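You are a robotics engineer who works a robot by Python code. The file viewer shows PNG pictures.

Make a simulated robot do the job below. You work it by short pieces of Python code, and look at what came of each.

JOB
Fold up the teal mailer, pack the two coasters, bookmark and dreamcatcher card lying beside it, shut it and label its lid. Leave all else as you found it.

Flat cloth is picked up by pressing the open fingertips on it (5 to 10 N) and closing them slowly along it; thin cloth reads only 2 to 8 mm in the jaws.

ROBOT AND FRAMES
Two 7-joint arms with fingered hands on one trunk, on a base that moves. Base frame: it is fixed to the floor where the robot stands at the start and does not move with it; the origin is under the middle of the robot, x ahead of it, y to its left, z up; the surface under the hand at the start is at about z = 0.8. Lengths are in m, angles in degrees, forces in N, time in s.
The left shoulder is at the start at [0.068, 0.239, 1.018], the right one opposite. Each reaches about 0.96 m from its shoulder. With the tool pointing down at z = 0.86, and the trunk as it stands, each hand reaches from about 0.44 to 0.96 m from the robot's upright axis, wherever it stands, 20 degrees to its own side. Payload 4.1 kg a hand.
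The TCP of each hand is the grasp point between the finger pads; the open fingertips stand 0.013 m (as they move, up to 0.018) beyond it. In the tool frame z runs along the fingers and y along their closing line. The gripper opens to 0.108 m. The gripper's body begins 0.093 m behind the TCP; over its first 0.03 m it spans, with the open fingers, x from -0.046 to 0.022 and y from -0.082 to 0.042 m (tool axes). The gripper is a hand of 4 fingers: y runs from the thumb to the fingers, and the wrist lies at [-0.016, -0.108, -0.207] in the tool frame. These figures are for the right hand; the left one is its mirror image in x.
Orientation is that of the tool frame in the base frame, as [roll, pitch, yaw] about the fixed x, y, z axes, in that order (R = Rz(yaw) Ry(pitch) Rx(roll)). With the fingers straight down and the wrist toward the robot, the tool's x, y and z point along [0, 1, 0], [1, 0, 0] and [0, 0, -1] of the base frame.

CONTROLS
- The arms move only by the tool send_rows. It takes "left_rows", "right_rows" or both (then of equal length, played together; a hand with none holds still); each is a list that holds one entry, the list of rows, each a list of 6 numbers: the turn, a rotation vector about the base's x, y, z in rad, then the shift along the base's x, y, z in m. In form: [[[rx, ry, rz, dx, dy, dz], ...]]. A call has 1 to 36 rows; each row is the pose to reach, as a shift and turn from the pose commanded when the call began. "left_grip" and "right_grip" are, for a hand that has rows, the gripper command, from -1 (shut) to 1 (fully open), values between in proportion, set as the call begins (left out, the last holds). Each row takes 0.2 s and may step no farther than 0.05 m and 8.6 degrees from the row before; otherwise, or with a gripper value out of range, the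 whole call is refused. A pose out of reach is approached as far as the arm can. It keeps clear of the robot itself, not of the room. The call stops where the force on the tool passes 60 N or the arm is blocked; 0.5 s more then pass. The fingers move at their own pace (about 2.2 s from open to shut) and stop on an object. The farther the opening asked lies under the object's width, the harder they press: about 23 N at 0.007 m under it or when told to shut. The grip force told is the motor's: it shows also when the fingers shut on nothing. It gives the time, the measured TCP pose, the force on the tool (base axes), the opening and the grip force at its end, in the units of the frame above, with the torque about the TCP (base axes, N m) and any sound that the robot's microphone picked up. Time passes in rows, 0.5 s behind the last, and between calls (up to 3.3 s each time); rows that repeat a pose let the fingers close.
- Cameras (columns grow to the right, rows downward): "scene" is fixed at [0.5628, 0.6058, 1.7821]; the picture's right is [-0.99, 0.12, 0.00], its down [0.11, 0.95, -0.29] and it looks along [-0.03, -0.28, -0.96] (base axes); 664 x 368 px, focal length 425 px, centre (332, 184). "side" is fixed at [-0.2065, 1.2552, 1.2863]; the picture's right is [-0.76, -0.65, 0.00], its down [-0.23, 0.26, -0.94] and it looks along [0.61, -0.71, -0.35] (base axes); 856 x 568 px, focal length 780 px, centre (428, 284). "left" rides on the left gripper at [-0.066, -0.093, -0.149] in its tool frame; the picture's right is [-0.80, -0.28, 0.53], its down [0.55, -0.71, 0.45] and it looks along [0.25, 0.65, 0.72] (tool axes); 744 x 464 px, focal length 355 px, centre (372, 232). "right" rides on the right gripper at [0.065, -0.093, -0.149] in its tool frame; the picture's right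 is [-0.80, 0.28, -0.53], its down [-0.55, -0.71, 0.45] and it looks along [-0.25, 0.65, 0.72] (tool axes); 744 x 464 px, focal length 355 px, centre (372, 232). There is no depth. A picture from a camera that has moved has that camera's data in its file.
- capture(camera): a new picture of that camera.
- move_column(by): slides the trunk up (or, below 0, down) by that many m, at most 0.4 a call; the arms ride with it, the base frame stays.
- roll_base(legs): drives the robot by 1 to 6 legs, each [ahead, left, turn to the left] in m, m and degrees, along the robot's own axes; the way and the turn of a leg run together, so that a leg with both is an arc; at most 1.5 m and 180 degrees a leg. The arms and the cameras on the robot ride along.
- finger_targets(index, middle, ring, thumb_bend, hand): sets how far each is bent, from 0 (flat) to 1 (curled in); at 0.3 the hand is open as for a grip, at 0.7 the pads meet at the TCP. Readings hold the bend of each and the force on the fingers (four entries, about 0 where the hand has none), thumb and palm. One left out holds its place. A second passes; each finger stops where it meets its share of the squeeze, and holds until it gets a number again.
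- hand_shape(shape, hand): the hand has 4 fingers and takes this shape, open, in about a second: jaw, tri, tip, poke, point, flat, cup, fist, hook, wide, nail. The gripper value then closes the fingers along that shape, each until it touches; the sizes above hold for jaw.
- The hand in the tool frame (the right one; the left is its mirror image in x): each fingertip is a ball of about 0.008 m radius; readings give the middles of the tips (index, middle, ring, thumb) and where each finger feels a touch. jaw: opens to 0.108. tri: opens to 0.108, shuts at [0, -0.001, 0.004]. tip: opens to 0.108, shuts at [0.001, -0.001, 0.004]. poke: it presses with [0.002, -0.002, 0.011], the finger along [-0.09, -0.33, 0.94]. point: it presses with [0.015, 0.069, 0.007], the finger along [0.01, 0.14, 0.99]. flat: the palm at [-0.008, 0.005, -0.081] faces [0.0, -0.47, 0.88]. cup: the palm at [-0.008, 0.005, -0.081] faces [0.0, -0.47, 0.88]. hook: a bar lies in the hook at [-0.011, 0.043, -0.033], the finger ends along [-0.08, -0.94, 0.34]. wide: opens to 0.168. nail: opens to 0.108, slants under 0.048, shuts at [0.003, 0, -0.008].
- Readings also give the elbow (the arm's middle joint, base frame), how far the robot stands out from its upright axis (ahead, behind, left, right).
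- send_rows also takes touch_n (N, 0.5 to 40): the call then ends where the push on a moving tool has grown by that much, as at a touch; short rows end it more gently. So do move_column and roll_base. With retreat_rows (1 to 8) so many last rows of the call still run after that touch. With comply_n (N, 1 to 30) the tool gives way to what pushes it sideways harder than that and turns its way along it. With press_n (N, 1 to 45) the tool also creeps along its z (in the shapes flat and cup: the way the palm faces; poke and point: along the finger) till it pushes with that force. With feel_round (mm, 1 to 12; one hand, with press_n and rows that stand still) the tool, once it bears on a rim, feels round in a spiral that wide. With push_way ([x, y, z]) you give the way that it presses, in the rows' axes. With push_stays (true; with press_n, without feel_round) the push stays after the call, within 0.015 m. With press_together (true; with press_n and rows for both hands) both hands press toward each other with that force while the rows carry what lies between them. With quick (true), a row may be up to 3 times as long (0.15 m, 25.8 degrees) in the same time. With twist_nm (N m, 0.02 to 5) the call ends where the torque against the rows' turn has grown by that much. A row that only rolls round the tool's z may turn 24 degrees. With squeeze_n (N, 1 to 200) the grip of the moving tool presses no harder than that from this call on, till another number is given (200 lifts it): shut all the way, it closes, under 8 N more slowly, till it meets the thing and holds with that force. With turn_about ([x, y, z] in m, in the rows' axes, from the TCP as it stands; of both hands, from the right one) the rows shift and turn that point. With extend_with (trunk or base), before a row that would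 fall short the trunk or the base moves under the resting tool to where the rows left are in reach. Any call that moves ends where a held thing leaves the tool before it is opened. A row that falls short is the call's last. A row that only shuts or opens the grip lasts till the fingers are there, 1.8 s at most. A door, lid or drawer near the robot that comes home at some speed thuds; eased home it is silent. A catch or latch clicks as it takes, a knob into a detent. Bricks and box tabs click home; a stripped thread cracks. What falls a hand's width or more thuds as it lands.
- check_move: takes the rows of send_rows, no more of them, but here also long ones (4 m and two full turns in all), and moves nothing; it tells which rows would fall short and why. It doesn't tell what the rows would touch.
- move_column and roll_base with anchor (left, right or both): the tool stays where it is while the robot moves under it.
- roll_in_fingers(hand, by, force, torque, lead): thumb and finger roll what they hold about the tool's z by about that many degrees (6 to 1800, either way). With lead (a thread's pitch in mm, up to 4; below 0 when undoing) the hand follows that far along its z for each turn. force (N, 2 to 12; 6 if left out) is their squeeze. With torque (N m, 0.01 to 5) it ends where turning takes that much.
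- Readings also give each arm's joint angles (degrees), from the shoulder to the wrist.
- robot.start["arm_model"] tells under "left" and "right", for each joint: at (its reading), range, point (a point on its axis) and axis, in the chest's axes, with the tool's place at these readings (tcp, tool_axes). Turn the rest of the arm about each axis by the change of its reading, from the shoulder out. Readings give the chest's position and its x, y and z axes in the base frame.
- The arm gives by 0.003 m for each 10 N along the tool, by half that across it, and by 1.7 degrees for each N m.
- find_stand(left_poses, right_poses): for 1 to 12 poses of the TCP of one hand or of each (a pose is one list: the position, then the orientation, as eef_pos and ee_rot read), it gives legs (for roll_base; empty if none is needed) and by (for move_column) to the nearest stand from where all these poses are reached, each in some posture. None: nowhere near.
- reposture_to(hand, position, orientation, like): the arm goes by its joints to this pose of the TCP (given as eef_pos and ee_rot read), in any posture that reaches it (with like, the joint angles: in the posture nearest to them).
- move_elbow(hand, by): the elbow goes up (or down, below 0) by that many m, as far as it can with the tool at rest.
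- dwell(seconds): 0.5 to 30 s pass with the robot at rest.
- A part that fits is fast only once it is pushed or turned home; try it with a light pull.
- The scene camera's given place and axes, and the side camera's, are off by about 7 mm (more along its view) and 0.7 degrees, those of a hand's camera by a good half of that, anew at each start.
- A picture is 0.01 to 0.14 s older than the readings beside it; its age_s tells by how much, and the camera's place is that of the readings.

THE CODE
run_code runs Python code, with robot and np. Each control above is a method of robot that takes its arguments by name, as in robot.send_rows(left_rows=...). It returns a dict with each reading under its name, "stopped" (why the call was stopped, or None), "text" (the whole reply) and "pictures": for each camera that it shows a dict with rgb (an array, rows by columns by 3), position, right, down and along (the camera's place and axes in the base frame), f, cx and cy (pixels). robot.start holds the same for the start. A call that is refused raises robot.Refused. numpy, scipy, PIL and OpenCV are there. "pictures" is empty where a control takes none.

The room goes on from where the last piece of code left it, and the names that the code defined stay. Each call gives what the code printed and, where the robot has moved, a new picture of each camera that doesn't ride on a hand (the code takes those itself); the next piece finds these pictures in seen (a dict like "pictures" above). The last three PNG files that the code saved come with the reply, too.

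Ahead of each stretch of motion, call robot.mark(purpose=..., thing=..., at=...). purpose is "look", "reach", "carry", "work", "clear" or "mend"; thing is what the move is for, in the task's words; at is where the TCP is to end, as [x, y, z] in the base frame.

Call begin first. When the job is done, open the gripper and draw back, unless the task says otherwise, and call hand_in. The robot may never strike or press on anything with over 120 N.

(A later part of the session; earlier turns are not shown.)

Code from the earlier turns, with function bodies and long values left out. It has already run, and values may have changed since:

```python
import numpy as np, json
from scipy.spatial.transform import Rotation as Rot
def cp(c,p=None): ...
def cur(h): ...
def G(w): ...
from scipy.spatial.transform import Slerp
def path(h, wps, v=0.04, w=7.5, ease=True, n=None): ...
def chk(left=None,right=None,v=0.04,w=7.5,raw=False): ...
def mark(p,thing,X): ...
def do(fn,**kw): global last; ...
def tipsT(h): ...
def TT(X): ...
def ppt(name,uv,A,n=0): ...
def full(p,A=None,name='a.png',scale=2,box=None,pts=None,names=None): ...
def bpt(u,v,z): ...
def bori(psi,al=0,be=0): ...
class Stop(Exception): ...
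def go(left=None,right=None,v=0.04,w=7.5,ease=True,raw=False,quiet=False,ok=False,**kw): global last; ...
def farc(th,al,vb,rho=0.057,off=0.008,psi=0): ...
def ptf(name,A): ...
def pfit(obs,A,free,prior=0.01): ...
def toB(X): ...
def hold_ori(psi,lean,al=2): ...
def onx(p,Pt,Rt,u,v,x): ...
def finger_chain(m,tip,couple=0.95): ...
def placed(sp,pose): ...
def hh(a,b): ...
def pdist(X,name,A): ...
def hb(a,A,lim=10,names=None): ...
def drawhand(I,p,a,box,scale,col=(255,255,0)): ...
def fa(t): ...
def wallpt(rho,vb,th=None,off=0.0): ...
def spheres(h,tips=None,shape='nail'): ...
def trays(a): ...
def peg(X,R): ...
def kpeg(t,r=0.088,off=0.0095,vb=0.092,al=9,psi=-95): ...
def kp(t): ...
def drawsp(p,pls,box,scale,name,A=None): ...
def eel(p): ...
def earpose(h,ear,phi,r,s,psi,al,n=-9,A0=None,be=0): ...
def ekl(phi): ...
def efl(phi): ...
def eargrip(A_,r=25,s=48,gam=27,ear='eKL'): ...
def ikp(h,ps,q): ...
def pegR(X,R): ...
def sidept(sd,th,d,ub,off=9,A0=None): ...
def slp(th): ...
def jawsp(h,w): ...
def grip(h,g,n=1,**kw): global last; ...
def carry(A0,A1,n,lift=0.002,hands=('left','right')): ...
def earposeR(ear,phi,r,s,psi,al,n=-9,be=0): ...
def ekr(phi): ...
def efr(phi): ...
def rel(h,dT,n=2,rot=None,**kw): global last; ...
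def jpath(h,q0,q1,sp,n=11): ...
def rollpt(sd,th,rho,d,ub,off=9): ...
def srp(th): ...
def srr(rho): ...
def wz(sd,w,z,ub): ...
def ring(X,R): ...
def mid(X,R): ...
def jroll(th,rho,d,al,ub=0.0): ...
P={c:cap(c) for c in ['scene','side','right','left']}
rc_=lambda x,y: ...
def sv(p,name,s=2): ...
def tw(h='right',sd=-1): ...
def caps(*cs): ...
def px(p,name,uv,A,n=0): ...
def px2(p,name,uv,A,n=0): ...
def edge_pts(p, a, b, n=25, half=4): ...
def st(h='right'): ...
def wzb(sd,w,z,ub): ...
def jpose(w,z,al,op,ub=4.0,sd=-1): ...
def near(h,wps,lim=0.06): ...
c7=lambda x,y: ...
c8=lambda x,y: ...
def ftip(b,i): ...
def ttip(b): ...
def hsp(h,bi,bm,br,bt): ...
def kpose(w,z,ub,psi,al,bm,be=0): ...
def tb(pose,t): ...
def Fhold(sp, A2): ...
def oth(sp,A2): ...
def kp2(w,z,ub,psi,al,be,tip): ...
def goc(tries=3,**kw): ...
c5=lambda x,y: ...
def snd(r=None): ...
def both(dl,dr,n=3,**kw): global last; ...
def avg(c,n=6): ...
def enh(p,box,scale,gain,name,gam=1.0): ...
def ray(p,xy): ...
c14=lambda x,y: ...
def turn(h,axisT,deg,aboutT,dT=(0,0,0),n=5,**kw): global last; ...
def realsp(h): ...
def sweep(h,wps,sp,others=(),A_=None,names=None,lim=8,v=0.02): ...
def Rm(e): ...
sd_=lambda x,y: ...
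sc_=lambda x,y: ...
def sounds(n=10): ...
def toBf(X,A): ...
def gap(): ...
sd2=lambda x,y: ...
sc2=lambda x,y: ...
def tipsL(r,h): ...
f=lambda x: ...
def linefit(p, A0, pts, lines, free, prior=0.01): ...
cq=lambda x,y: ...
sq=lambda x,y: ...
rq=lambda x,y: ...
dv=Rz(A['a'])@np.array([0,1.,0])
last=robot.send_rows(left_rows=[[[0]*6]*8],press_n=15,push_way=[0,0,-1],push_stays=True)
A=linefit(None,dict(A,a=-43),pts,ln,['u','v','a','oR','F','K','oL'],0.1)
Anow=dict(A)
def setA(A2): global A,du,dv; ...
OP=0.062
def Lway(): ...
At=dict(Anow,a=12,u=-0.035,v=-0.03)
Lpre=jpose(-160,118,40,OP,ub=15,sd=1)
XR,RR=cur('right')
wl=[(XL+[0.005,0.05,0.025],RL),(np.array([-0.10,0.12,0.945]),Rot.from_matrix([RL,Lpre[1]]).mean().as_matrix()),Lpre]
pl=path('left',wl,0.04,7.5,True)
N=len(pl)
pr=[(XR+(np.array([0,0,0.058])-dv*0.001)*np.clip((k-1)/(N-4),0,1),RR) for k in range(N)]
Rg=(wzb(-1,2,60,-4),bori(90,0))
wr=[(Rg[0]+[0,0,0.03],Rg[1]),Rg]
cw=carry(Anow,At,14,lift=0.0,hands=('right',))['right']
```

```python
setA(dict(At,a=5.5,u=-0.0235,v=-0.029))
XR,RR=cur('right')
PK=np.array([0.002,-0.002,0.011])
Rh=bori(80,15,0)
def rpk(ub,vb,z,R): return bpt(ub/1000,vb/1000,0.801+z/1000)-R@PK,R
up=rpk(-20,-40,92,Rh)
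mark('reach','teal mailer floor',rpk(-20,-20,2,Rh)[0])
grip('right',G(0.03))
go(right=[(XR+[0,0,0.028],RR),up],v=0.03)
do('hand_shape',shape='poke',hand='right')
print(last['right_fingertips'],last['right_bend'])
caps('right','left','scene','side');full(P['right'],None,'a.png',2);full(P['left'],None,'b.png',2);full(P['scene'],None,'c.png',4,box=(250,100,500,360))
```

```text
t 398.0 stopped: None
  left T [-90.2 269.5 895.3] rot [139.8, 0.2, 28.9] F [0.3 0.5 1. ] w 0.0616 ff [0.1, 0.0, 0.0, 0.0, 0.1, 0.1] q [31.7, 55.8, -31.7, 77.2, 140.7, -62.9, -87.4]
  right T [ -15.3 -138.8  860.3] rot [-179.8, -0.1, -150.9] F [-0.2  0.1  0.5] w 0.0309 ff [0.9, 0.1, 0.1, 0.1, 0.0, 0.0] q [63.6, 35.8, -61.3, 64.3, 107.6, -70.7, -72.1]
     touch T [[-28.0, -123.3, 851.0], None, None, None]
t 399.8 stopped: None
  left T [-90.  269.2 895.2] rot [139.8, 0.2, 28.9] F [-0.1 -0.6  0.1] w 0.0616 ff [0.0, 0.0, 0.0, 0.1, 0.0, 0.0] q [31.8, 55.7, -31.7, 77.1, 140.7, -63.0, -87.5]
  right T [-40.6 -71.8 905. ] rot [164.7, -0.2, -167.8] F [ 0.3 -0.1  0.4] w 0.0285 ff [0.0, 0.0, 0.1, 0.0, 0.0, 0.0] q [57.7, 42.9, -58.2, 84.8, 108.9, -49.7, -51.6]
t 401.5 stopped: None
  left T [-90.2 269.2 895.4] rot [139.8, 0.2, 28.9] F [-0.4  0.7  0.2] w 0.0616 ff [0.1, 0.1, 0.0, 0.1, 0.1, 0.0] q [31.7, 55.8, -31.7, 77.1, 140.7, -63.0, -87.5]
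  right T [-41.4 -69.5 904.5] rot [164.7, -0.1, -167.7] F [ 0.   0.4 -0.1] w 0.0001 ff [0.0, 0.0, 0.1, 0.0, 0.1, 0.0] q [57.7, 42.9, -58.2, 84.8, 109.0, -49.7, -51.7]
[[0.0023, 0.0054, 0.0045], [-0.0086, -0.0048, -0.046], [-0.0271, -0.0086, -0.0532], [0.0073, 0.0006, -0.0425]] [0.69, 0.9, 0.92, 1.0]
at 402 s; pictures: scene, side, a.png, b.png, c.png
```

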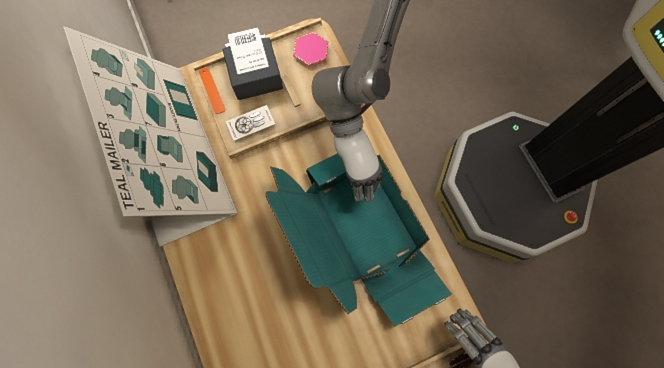

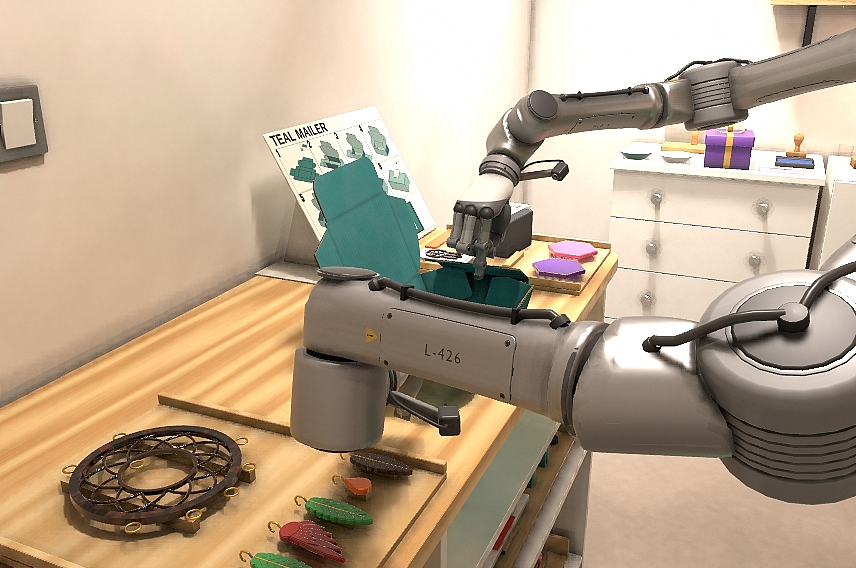

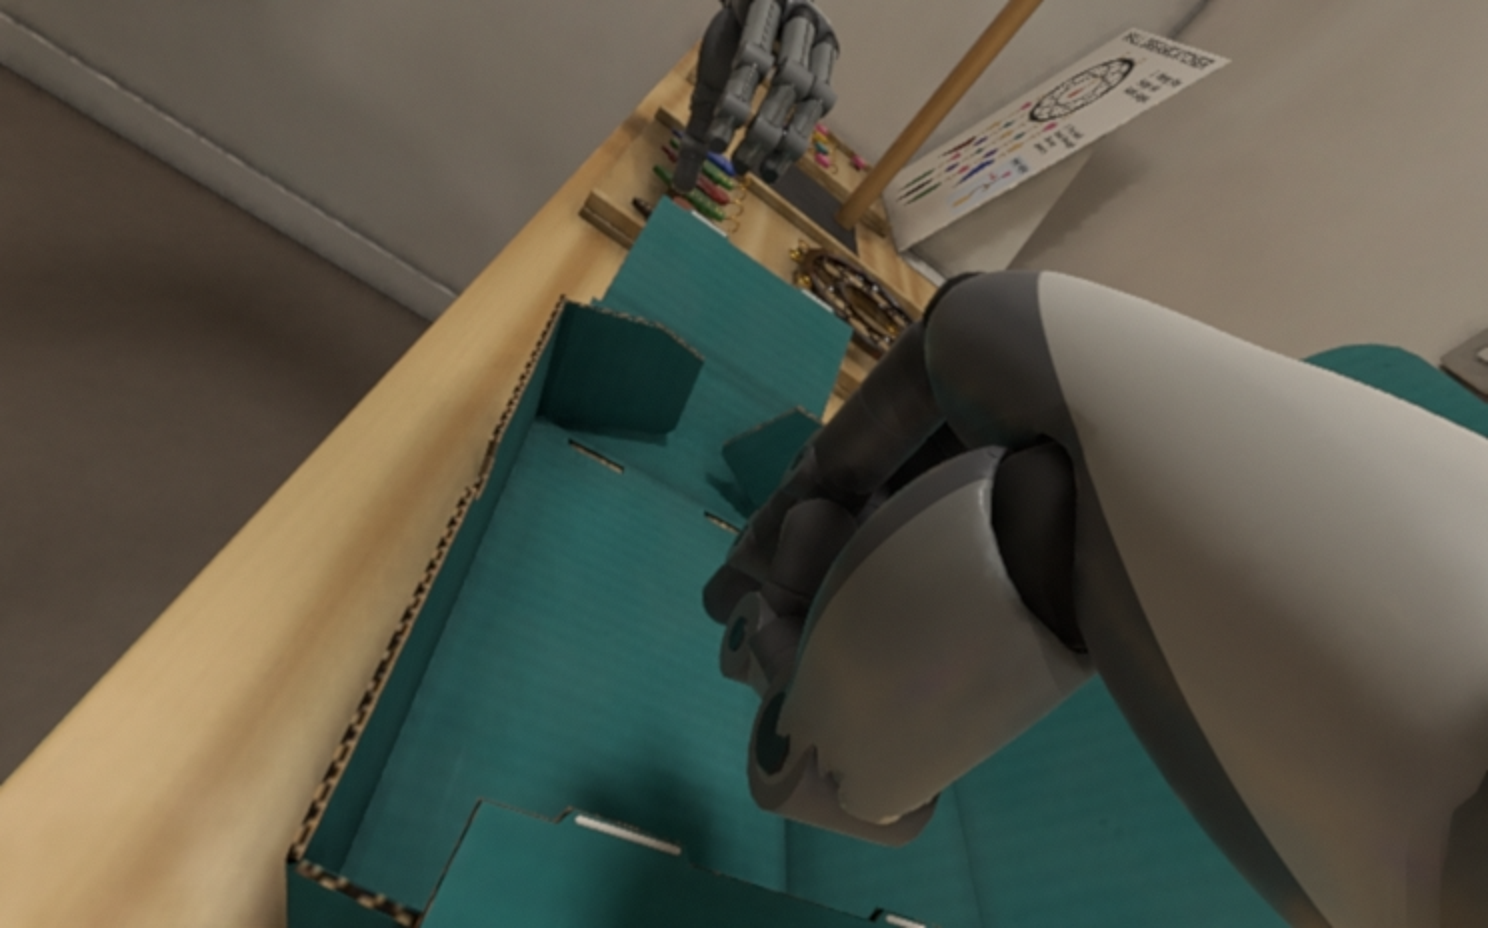

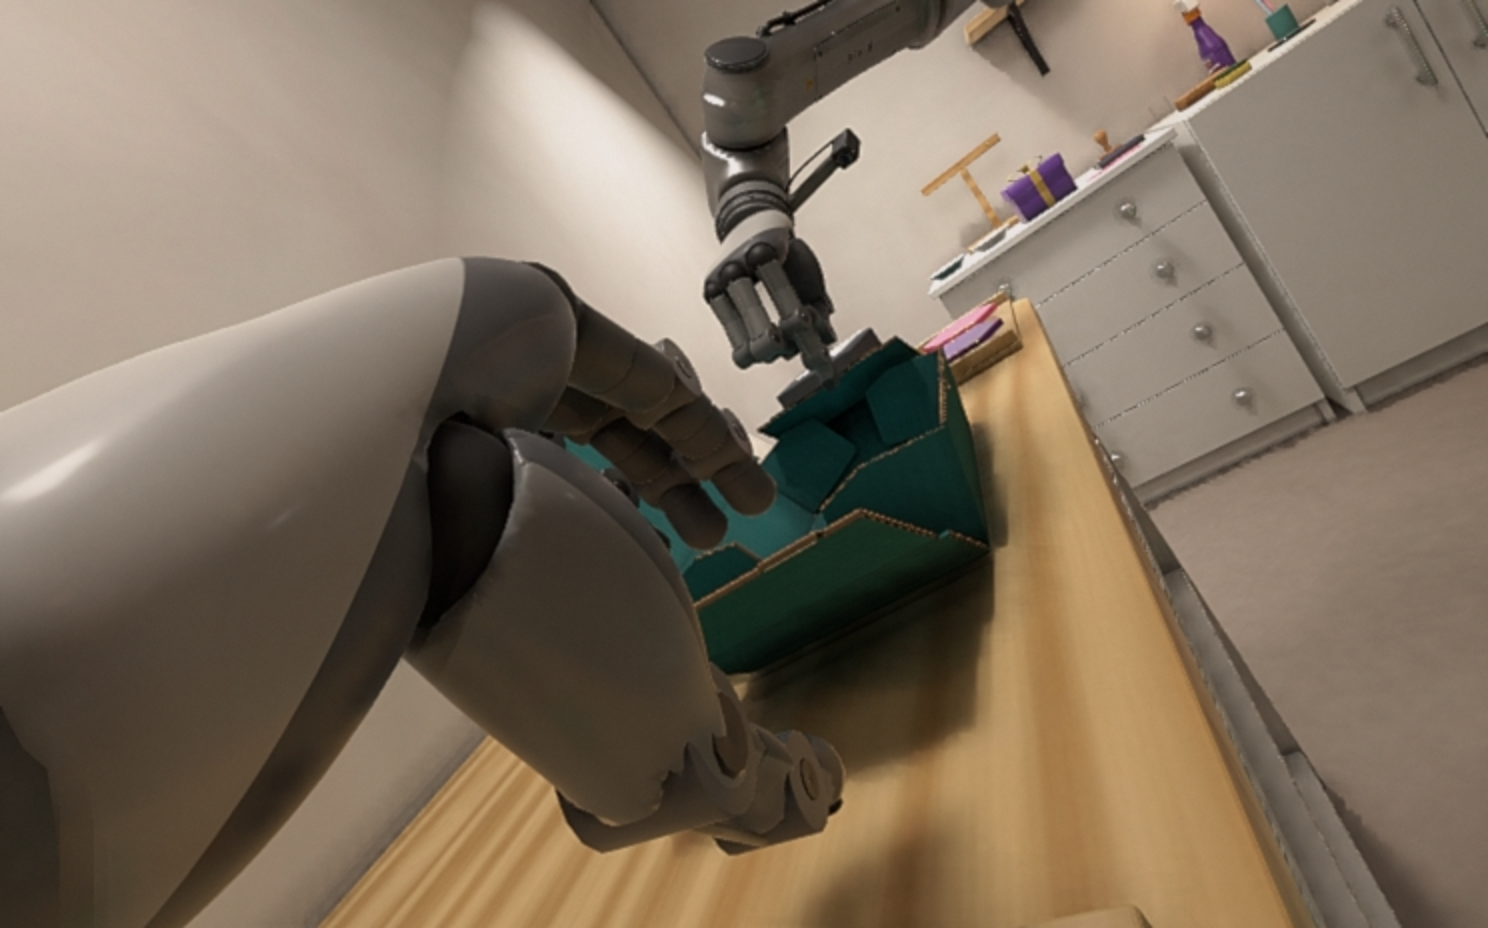

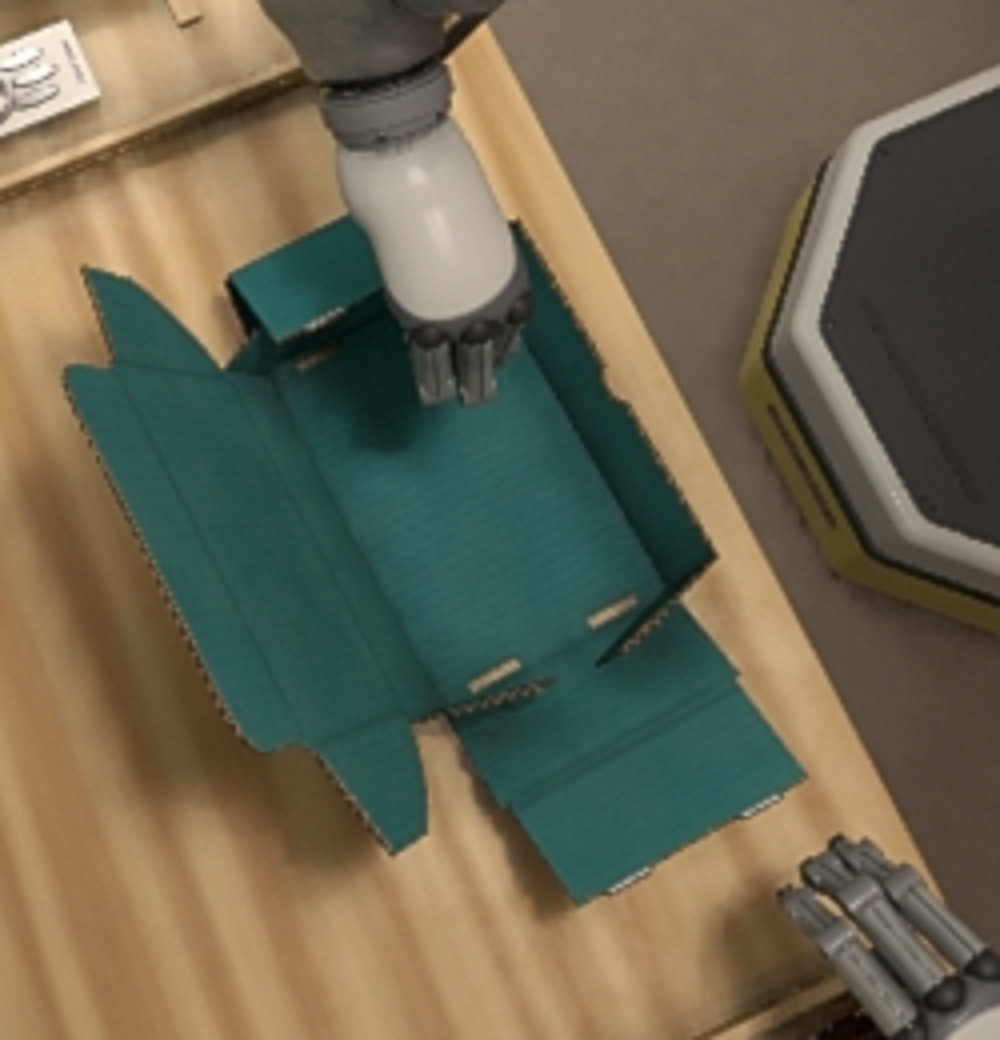

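```python
SND=[]
def cap(c):
    r=robot.capture(camera=c)
    for ln in r['text'].split('\n'):
        if any(k in ln.lower() for k in ['sound','heard','click','thud','micro']): print('  >>CAP',ln);SND.append(ln)
    return cp(c,r['pictures'][c])
caps('right','left','scene','side')
PR,PL,PS=P['right'],P['left'],P['scene']
h2=lambda x,y:np.array([x/2,y/2]);s4=lambda x,y:np.array([250+x/4,100+y/4])
pts=[('F',(-142.5,110.5),0,h2(565,298),PR),('F',(-142.5,-110.5),0,h2(295,858),PR),('iL',(-67.5,256.5),0,h2(665,197),PR),('iL',(67.5,256.5),0,h2(852,327),PR),
('base',(-54,104),1.5,h2(568,443),PR),('base',(-23,109),1.5,h2(624,468),PR),('iR',(-67.5,-256.5),-1.5,h2(480,800),PR),('iR',(-38,-257.8),0,h2(628,835),PR),('eFL',(-124,180),0,h2(703,358),PR),
('oL',(-74,113),-1.5,h2(990,550),PL),('iL',(-67.5,256.5),0,h2(862,512),PL),('F',(-142.5,-110.5),0,h2(943,352),PL),('iR',(67.5,-256.5),0,h2(760,430),PL),
('F',(-142.5,110.5),0,s4(716,556),PS),('F',(-142.5,-110.5),0,s4(517,221),PS),('iL',(-67.5,256.5),0,s4(806,776),PS),('iL',(67.5,256.5),0,s4(577,904),PS),('dL',(259,162),0,s4(393,855),PS),('dR',(259,-162),0,s4(83,267),PS),('K',(142.5,110.5),0,s4(414,722),PS),('K',(142.5,-110.5),0,s4(228,370),PS),('iR',(67.5,-256.5),0,s4(277,342),PS),('tR',(70.5,-186),0,s4(229,277),PS),('eKL',(124,180),0,s4(556,682),PS),('base',(38.5,106.5),0,s4(495,675),PS),('base',(-38.5,106.5),0,s4(612,612),PS),('base',(38.5,-106.5),0,s4(318,358),PS)]
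A1=linefit(None,dict(A,F=68,K=60,oR=72,tR=45,iR=55),pts,[],['u','v','a','F','K','oL','oR','tR','iR','eFL','eKL','lid'],0.03)
setA(A1);full(PR,A,'a.png',2);full(PL,A,'b.png',2)
```

```text
{'u': np.float64(-22.9), 'v': np.float64(-24.2), 'a': np.float64(3.4), 'F': np.float64(77.5), 'K': np.float64(71.1), 'oL': np.float64(35.9), 'oR': np.float64(47.7), 'tR': np.float64(47.8), 'iR': np.float64(54.7), 'eFL': np.float64(72.0), 'eKL': np.float64(78.2), 'lid': np.float64(-5.7)} res [ 1.2 -2.6 -0.6  2.6 -0.1 -2.6  0.3 -0.7 -0.4 -0.6  0.8 -1.3  0.7 -0.3
 -0.3  0.7 -0.   0.   1.1  2.4 -0.3  0.4 -1.9 -2.3 -1.3  0.6 -0.2  1.2
 -0.3  0.1  0.3  0.7  0.8  0.7 -0.8  1.2  1.5 -0.7  0.5  0.1  0.2 -1.2
  0.8  0.1  0.5 -0.1 -2.6  0.3 -0.1  0.1 -0.3  0.2  1.1 -0.3]
at 402 s; pictures: a.png, b.png
```

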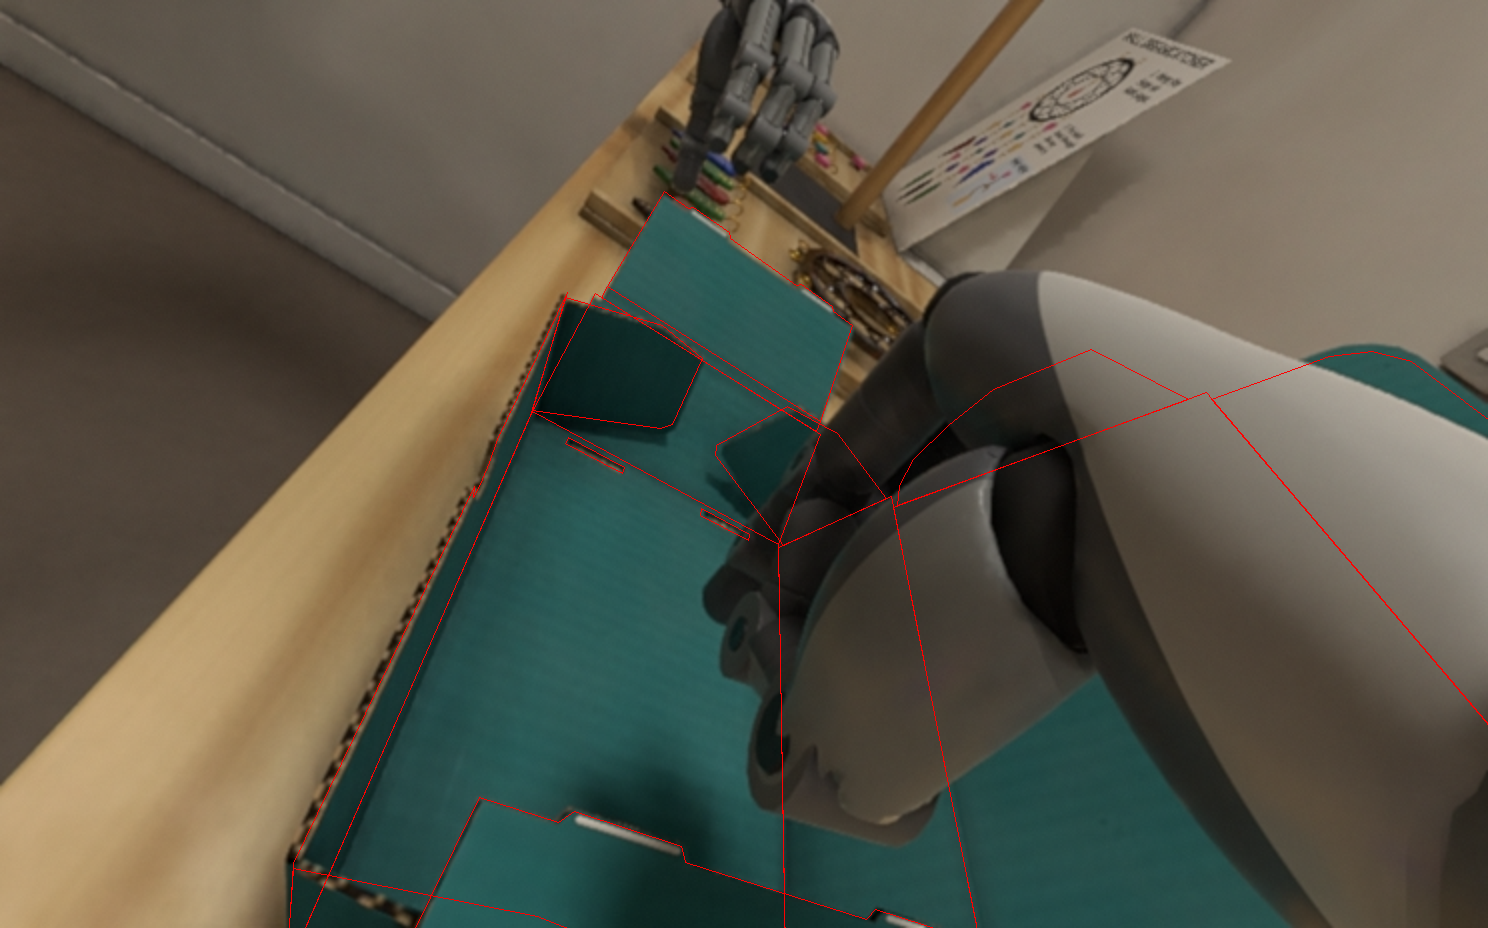

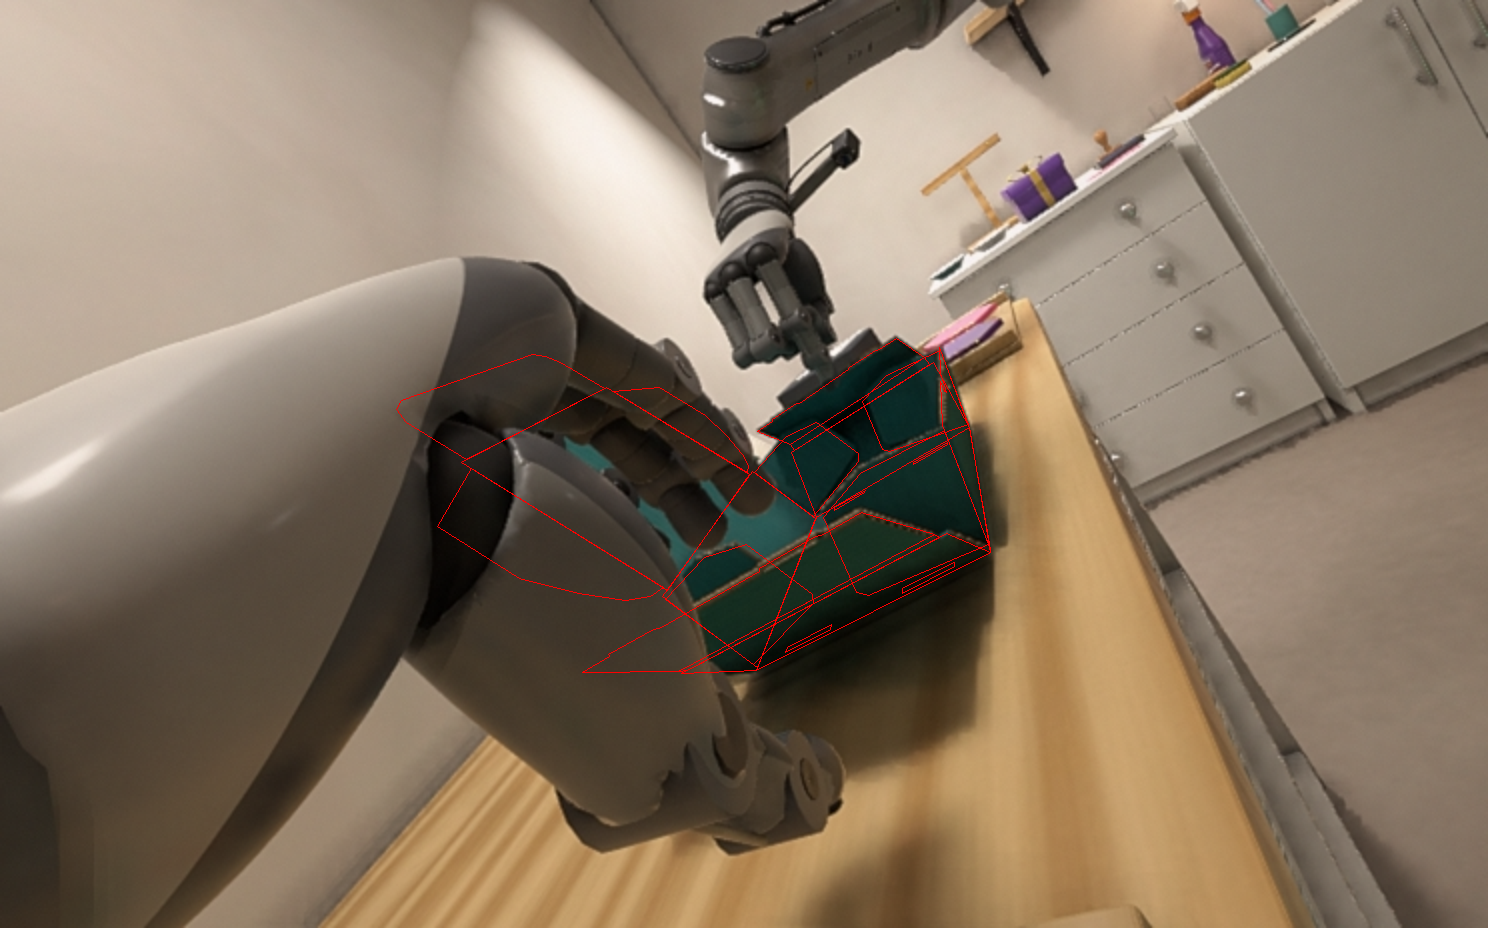

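```python
def earpt(nm,s,A_,r=0.0085):
    sg=1 if nm[1]=='K' else -1;sv_=1 if nm[2]=='L' else -1
    h=140-3*s/44.5
    a=ppt(nm,(sg*h,sv_*(110.5+s)),A_);b=ppt(nm,(sg*(h+10),sv_*(110.5+s+0.67)),A_)
    return a+(b-a)/np.linalg.norm(b-a)*r
def fitpose(pa_,pb_,ta,tb_,R0_):
    # turn R0_ least so that tool segment ta->tb_ lies along pa_->pb_, then centre
    d0=R0_@(tb_-ta);d1=pb_-pa_
    ax=np.cross(d0,d1);ang=np.arctan2(np.linalg.norm(ax),d0@d1)
    R=Rot.from_rotvec(ax/np.linalg.norm(ax)*ang).as_matrix()@R0_
    return (pa_+pb_)/2-R@(ta+tb_)/2,R
pF,pK=earpt('eFL',34,A),earpt('eKL',34,A);print(toB(pF)*1000,toB(pK)*1000,np.linalg.norm(pF-pK))
Le=fitpose(pF,pK,np.array([0.007,-0.060,0.002]),np.array([-0.009,0.060,0.004]),bori(0,0))
Lup=(Le[0]+[0,0,0.02],Le[1])
XL,RL=cur('left');XR,RR=cur('right')
wl=[(XL+[0.02,-0.05,0.06],Slerp([0,1],Rot.from_matrix([RL,Le[1]]))(0.3).as_matrix()),(Le[0]+[-0.005,0.03,0.06],Slerp([0,1],Rot.from_matrix([RL,Le[1]]))(0.85).as_matrix()),Lup]
TH108=np.array([-0.007,-0.061,0.002])
def rth(w,z,al,op,ub=-3):
    R=bori(90,al);return wzb(-1,w,z,ub)-R@np.array([-0.007+0.008*(0.108-op)/0.108,-(op/2+0.007),0.002]),R
Rpre=rth(-68,95,35,0.108)
wr=[(XR+[0,-0.01,0.035],RR),Rpre]
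print(Le[0],Rpre[0],XR)
sweep('left',wl,jawsp('left',0.104),v=0.03,lim=15)
sweep('right',wr,spheres('right',np.array(last['right_fingertips']),'jaw'),v=0.02,lim=15)
print(hb(placed(jawsp('right',0.108),Rpre),A,20),trays(placed(jawsp('right',0.108),Rpre)))
chk(left=wl,right=wr)
```

```text
[-57.47998818 121.15675777 878.58682344] [ 65.31228599 117.54783893 880.25303805] 0.12285659593239934
[-0.02636125  0.09618463  0.88241475] [-0.02503135 -0.15671253  0.93262647] [-0.04142074 -0.06949378  0.9045    ]
[-87, 260, 910] [] {}
[-83, 252, 925] [] {}
[-80, 243, 938] [] {}
[-76, 234, 948] [] {}
[-73, 225, 954] [] {}
[-69, 217, 955] [] {}
[-65, 208, 955] [] {}
[-61, 199, 955] [] {}
[-57, 191, 954] [] {}
[-53, 182, 953] [] {}
[-49, 173, 952] [] {}
[-45, 165, 951] [] {}
[-41, 156, 949] [] {}
[-37, 147, 948] [] {}
[-34, 137, 945] [] {}
[-32, 128, 943] [] {}
[-30, 118, 936] [] {}
[-28, 107, 920] [] {}
[-26, 96, 902] [] {}
[-41, -73, 927] [] {}
[-41, -79, 939] [] {}
[-41, -87, 939] [] {}
[-39, -100, 939] [] {}
[-35, -115, 938] [] {}
[-30, -135, 936] [] {}
[-25, -157, 933] [] {}
{} {}
rows [14, 14]
every row is in reach
left fingertips at the last pose, as now bent (base frame): [[0.447, 0.546, 0.901], [0.439, 0.563, 0.901], [0.432, 0.578, 0.905], [0.372, 0.523, 0.9]]
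right fingertips at the last pose, as now bent (base frame): [[0.484, 0.299, 0.932], [0.507, 0.268, 0.968], [0.527, 0.267, 0.973], [0.49, 0.268, 0.967]]
at 402 s; pictures: scene, side
```

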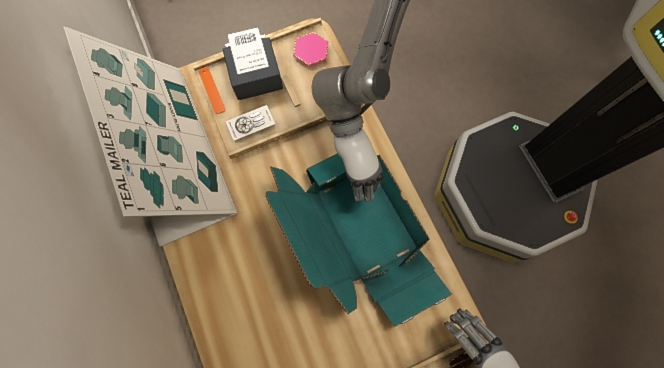

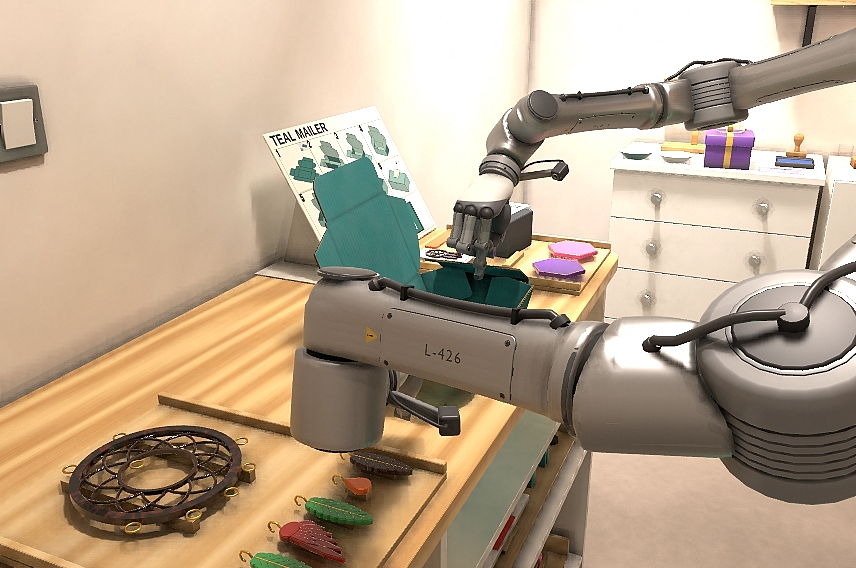

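```python
mark('mend','teal mailer front and back walls',Lup[0])
go(left=wl,right=wr,v=0.04,w=8,left_grip=G(0.104))
do('hand_shape',shape='jaw',hand='right')
print(last['left_fingertips'],last['right_fingertips'])
caps('right','left','scene','side');full(P['left'],A,'a.png',2,pts=TT(tipsT('left')));full(P['right'],A,'b.png',2,pts=TT(tipsT('left')));full(P['side'],A,'c.png',4,box=(280,160,600,420),pts=TT(tipsT('left')))
```

```text
t 405.2 stopped: None
  left T [-29.3  94.4 905.4] rot [178.6, -0.1, 116.0] F [-0.4 -0.1  0. ] w 0.1041 ff [0.0, 0.0, 0.0, 0.1, 0.0, 0.0] q [43.2, 25.3, -49.1, 99.8, 13.9, -90.6, 68.3]
  right T [ -22.4 -162.7  932.7] rot [145.1, 0.2, -159.9] F [-1.1  0.5  0.1] w 0.0001 ff [0.0, 0.1, 0.0, 0.1, 0.1, 0.0] q [52.4, 40.4, -37.9, 59.6, 130.1, -76.4, -83.5]
t 406.1 stopped: None
  left T [-28.8  94.2 905.1] rot [178.6, -0.1, 115.9] F [0.6 0.  1. ] w 0.1041 ff [0.0, 0.1, 0.0, 0.0, 0.0, 0.0] q [43.2, 25.3, -49.2, 99.6, 13.9, -90.5, 68.2]
  right T [ -22.9 -160.1  932.5] rot [145.2, 0.2, -159.9] F [ 1.  -0.6  0.1] w 0.1025 ff [0.0, 0.0, 0.0, 0.0, 0.0, 0.1] q [52.4, 40.4, -37.9, 59.8, 130.0, -76.3, -83.3]
[[-0.009, 0.0598, 0.0034], [0.0103, 0.0593, 0.0039], [0.0273, 0.0602, 0.0004], [0.0073, -0.0588, 0.0026]] [[0.0068, 0.0563, 0.0046], [-0.0098, 0.0582, 0.0047], [-0.0273, 0.0543, 0.0008], [-0.0073, -0.0577, 0.0027]]
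at 406 s; pictures: scene, side, a.png, b.png, c.png
```

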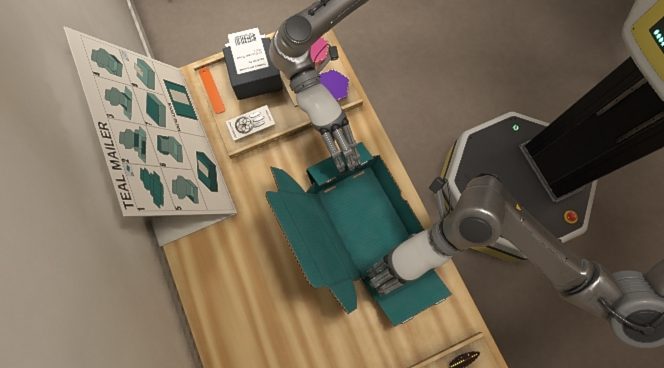

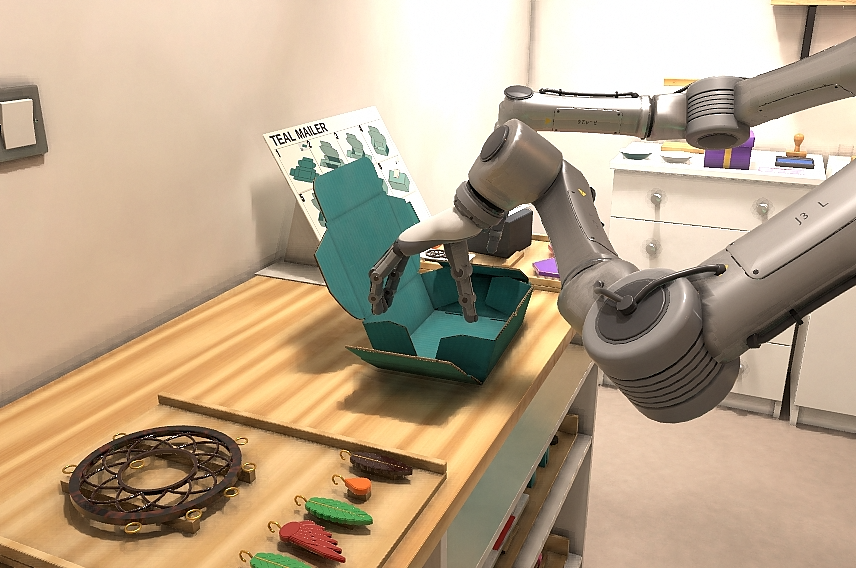

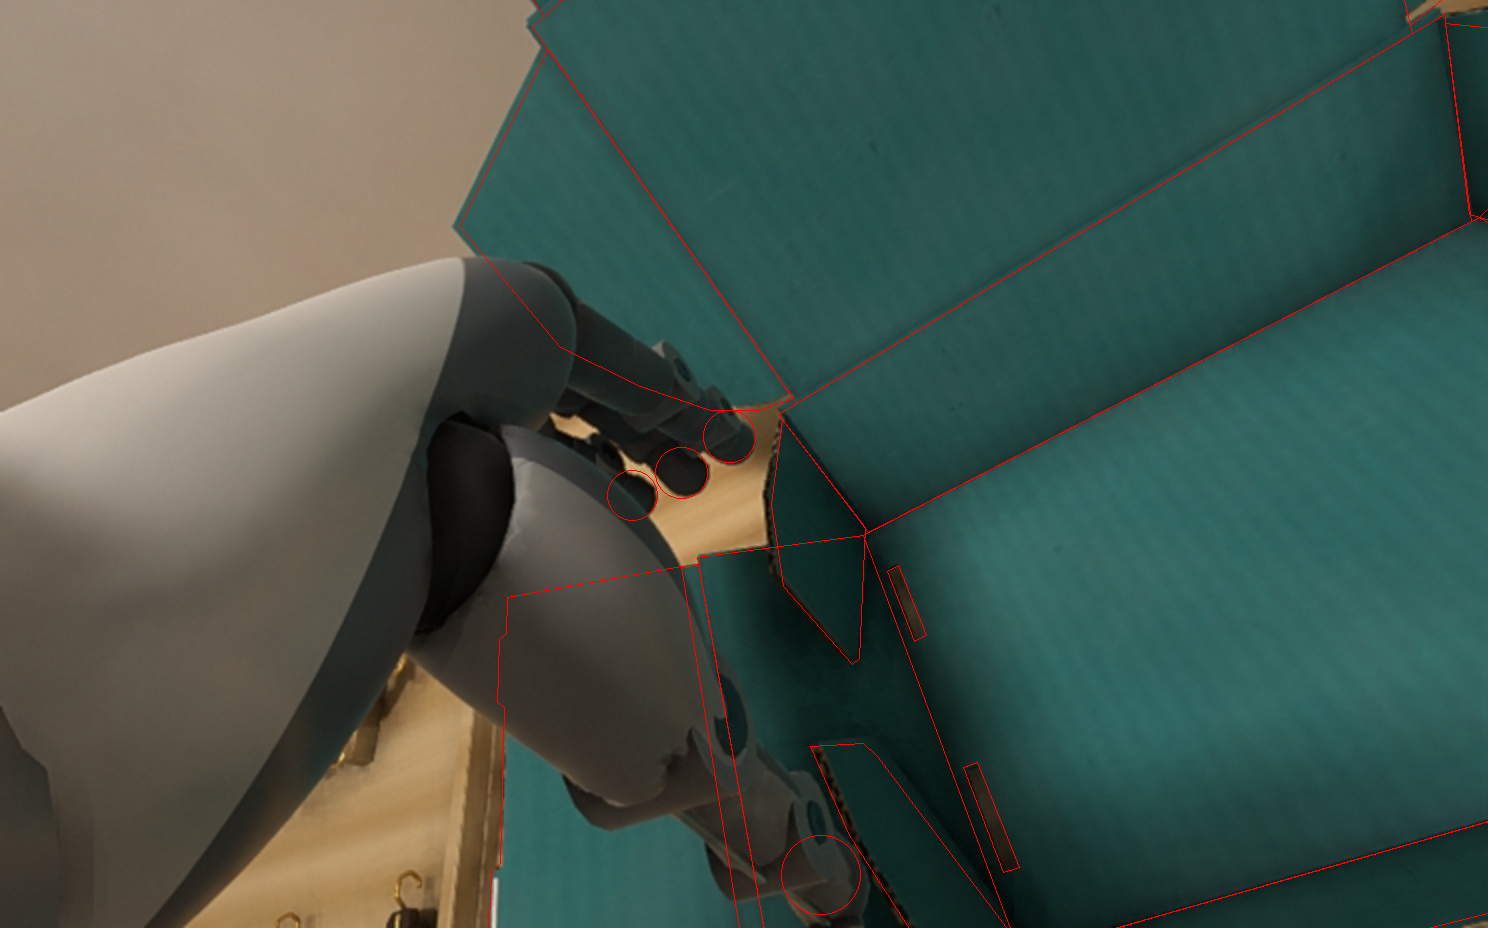

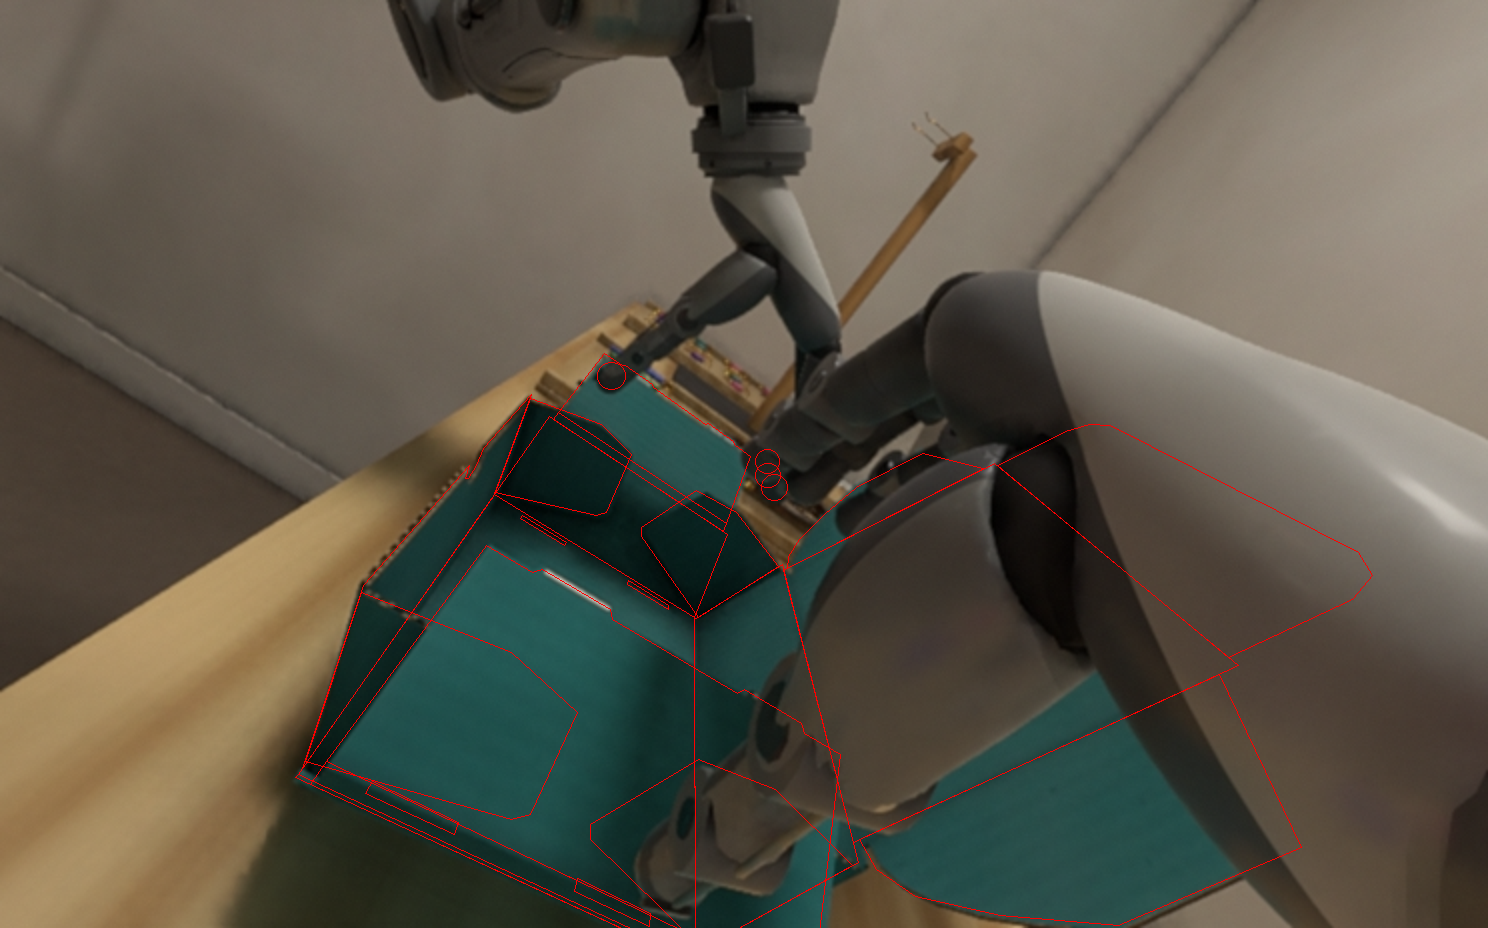

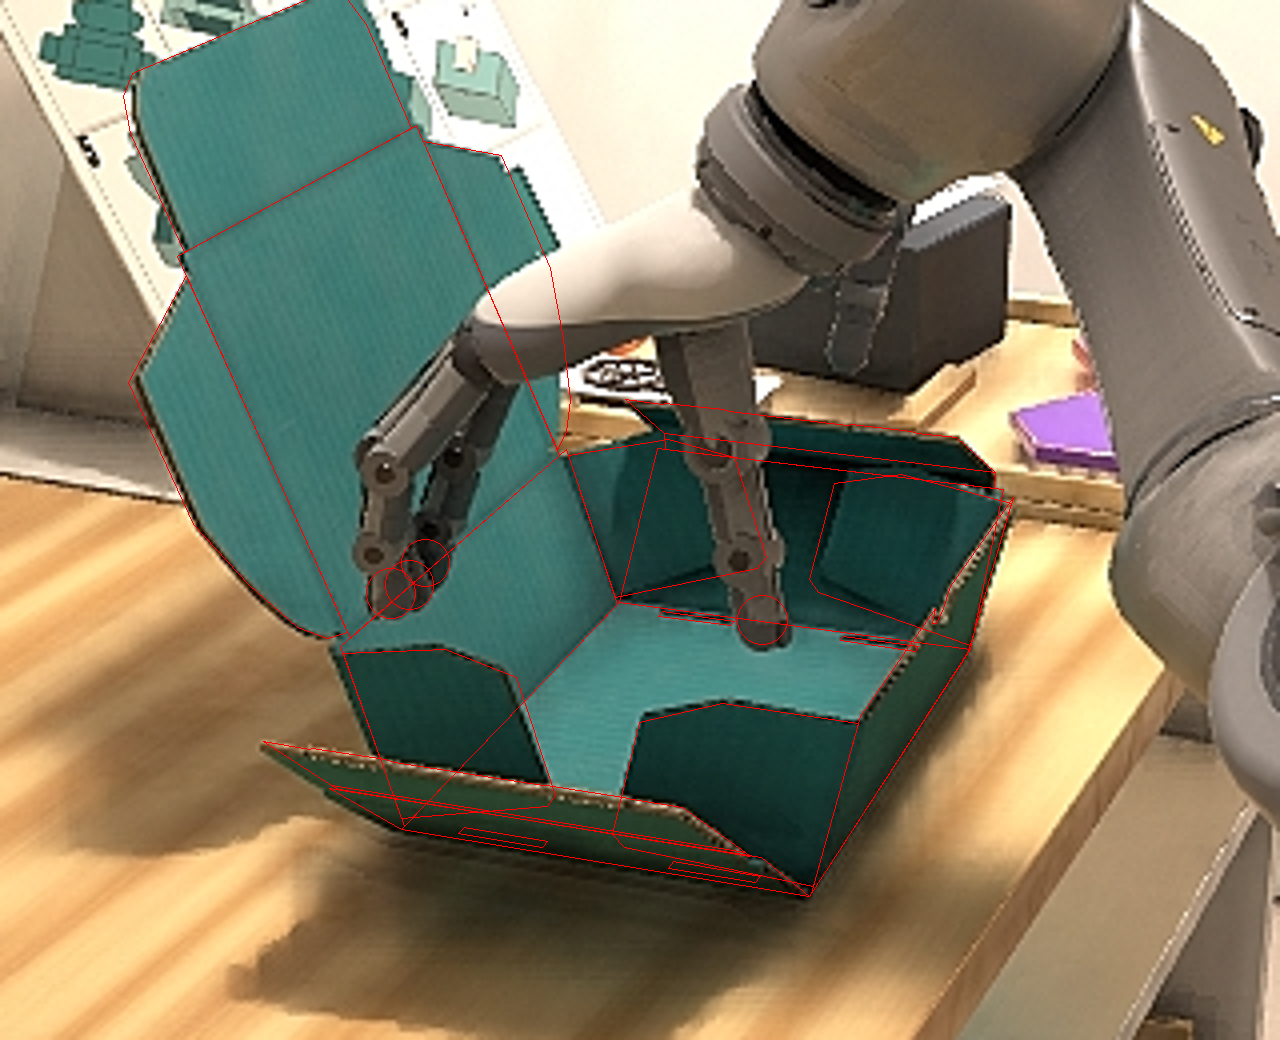

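```python
tl=np.array(last['left_fingertips'])
pF,pK=earpt('eFL',36,A),earpt('eKL',36,A);pF=pF-dv*0.0007;pK=pK+dv*0.0007;print(np.linalg.norm(pF-pK),np.linalg.norm(tl[0]-tl[3]))
Le=fitpose(pF,pK,tl[3],tl[0],bori(0,0));print(Le[0],cur('left')[0])
go(left=[(Le[0]+[0,0,0.004],Le[1])],v=0.015)
print([toB(x)*1000 for x in tipsT('left')[[0,3]]],toB(pK)*1000,toB(pF)*1000)
rel('left',(0,0,-0.006),n=3)
print([toB(x)*1000 for x in tipsT('left')[[0,3]]])
caps('right','left','side');full(P['left'],A,'a.png',3,box=(280,150,560,464));full(P['right'],A,'b.png',4,box=(230,120,460,340));full(P['side'],A,'c.png',4,box=(280,160,600,420))
```

```text
0.11904861402086749 0.1197175425741775
[-0.02685296  0.09646038  0.88279725] [-0.02881955  0.09418414  0.9051    ]
t 407.8 stopped: None
  left T [-27.1  97.5 887. ] rot [178.6, 0.2, 117.2] F [-0.5 -0.  -0.5] w 0.1041 ff [0.0, 0.1, 0.0, 0.0, 0.0, 0.0] q [42.1, 25.3, -50.2, 97.9, 12.8, -88.4, 69.8]
  right T [ -22.9 -160.2  932.5] rot [145.2, 0.2, -159.9] F [-1.   0.4  0.6] w 0.1036 ff [0.0, 0.0, 0.0, 0.0, 0.1, 0.1] q [52.4, 40.3, -37.9, 59.6, 130.0, -76.4, -83.5]
[array([ 63.60302508, 120.01202845, 885.09348686]), array([-56.08067217, 121.87201136, 882.93870688])] [ 63.41584429 118.65560293 880.75842594] [-55.59317198 121.07332153 878.86602455]
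t 408.9 stopped: None
  left T [-26.3  99.2 881.8] rot [178.3, 0.4, 117.2] F [-0.   1.3  7.5] w 0.1054 ff [4.2, 0.1, 0.0, 0.1, 2.4, 0.1] q [41.9, 25.3, -50.3, 97.4, 12.3, -87.6, 69.9]
     touch T [[32.6, 102.1, 874.6], None, None, [-84.9, 95.0, 871.0]]
  right T [ -23.3 -160.1  932.8] rot [145.2, 0.2, -159.9] F [-0.3 -0.3  0.9] w 0.1036 ff [0.1, 0.0, 0.1, 0.0, 0.1, 0.0] q [52.5, 40.3, -37.9, 59.4, 129.9, -76.4, -83.5]
[array([ 63.43200516, 122.266352  , 880.10320472]), array([-55.27203371, 122.62675284, 878.00528506])]
at 409 s; pictures: scene, side, a.png, b.png, c.png
```

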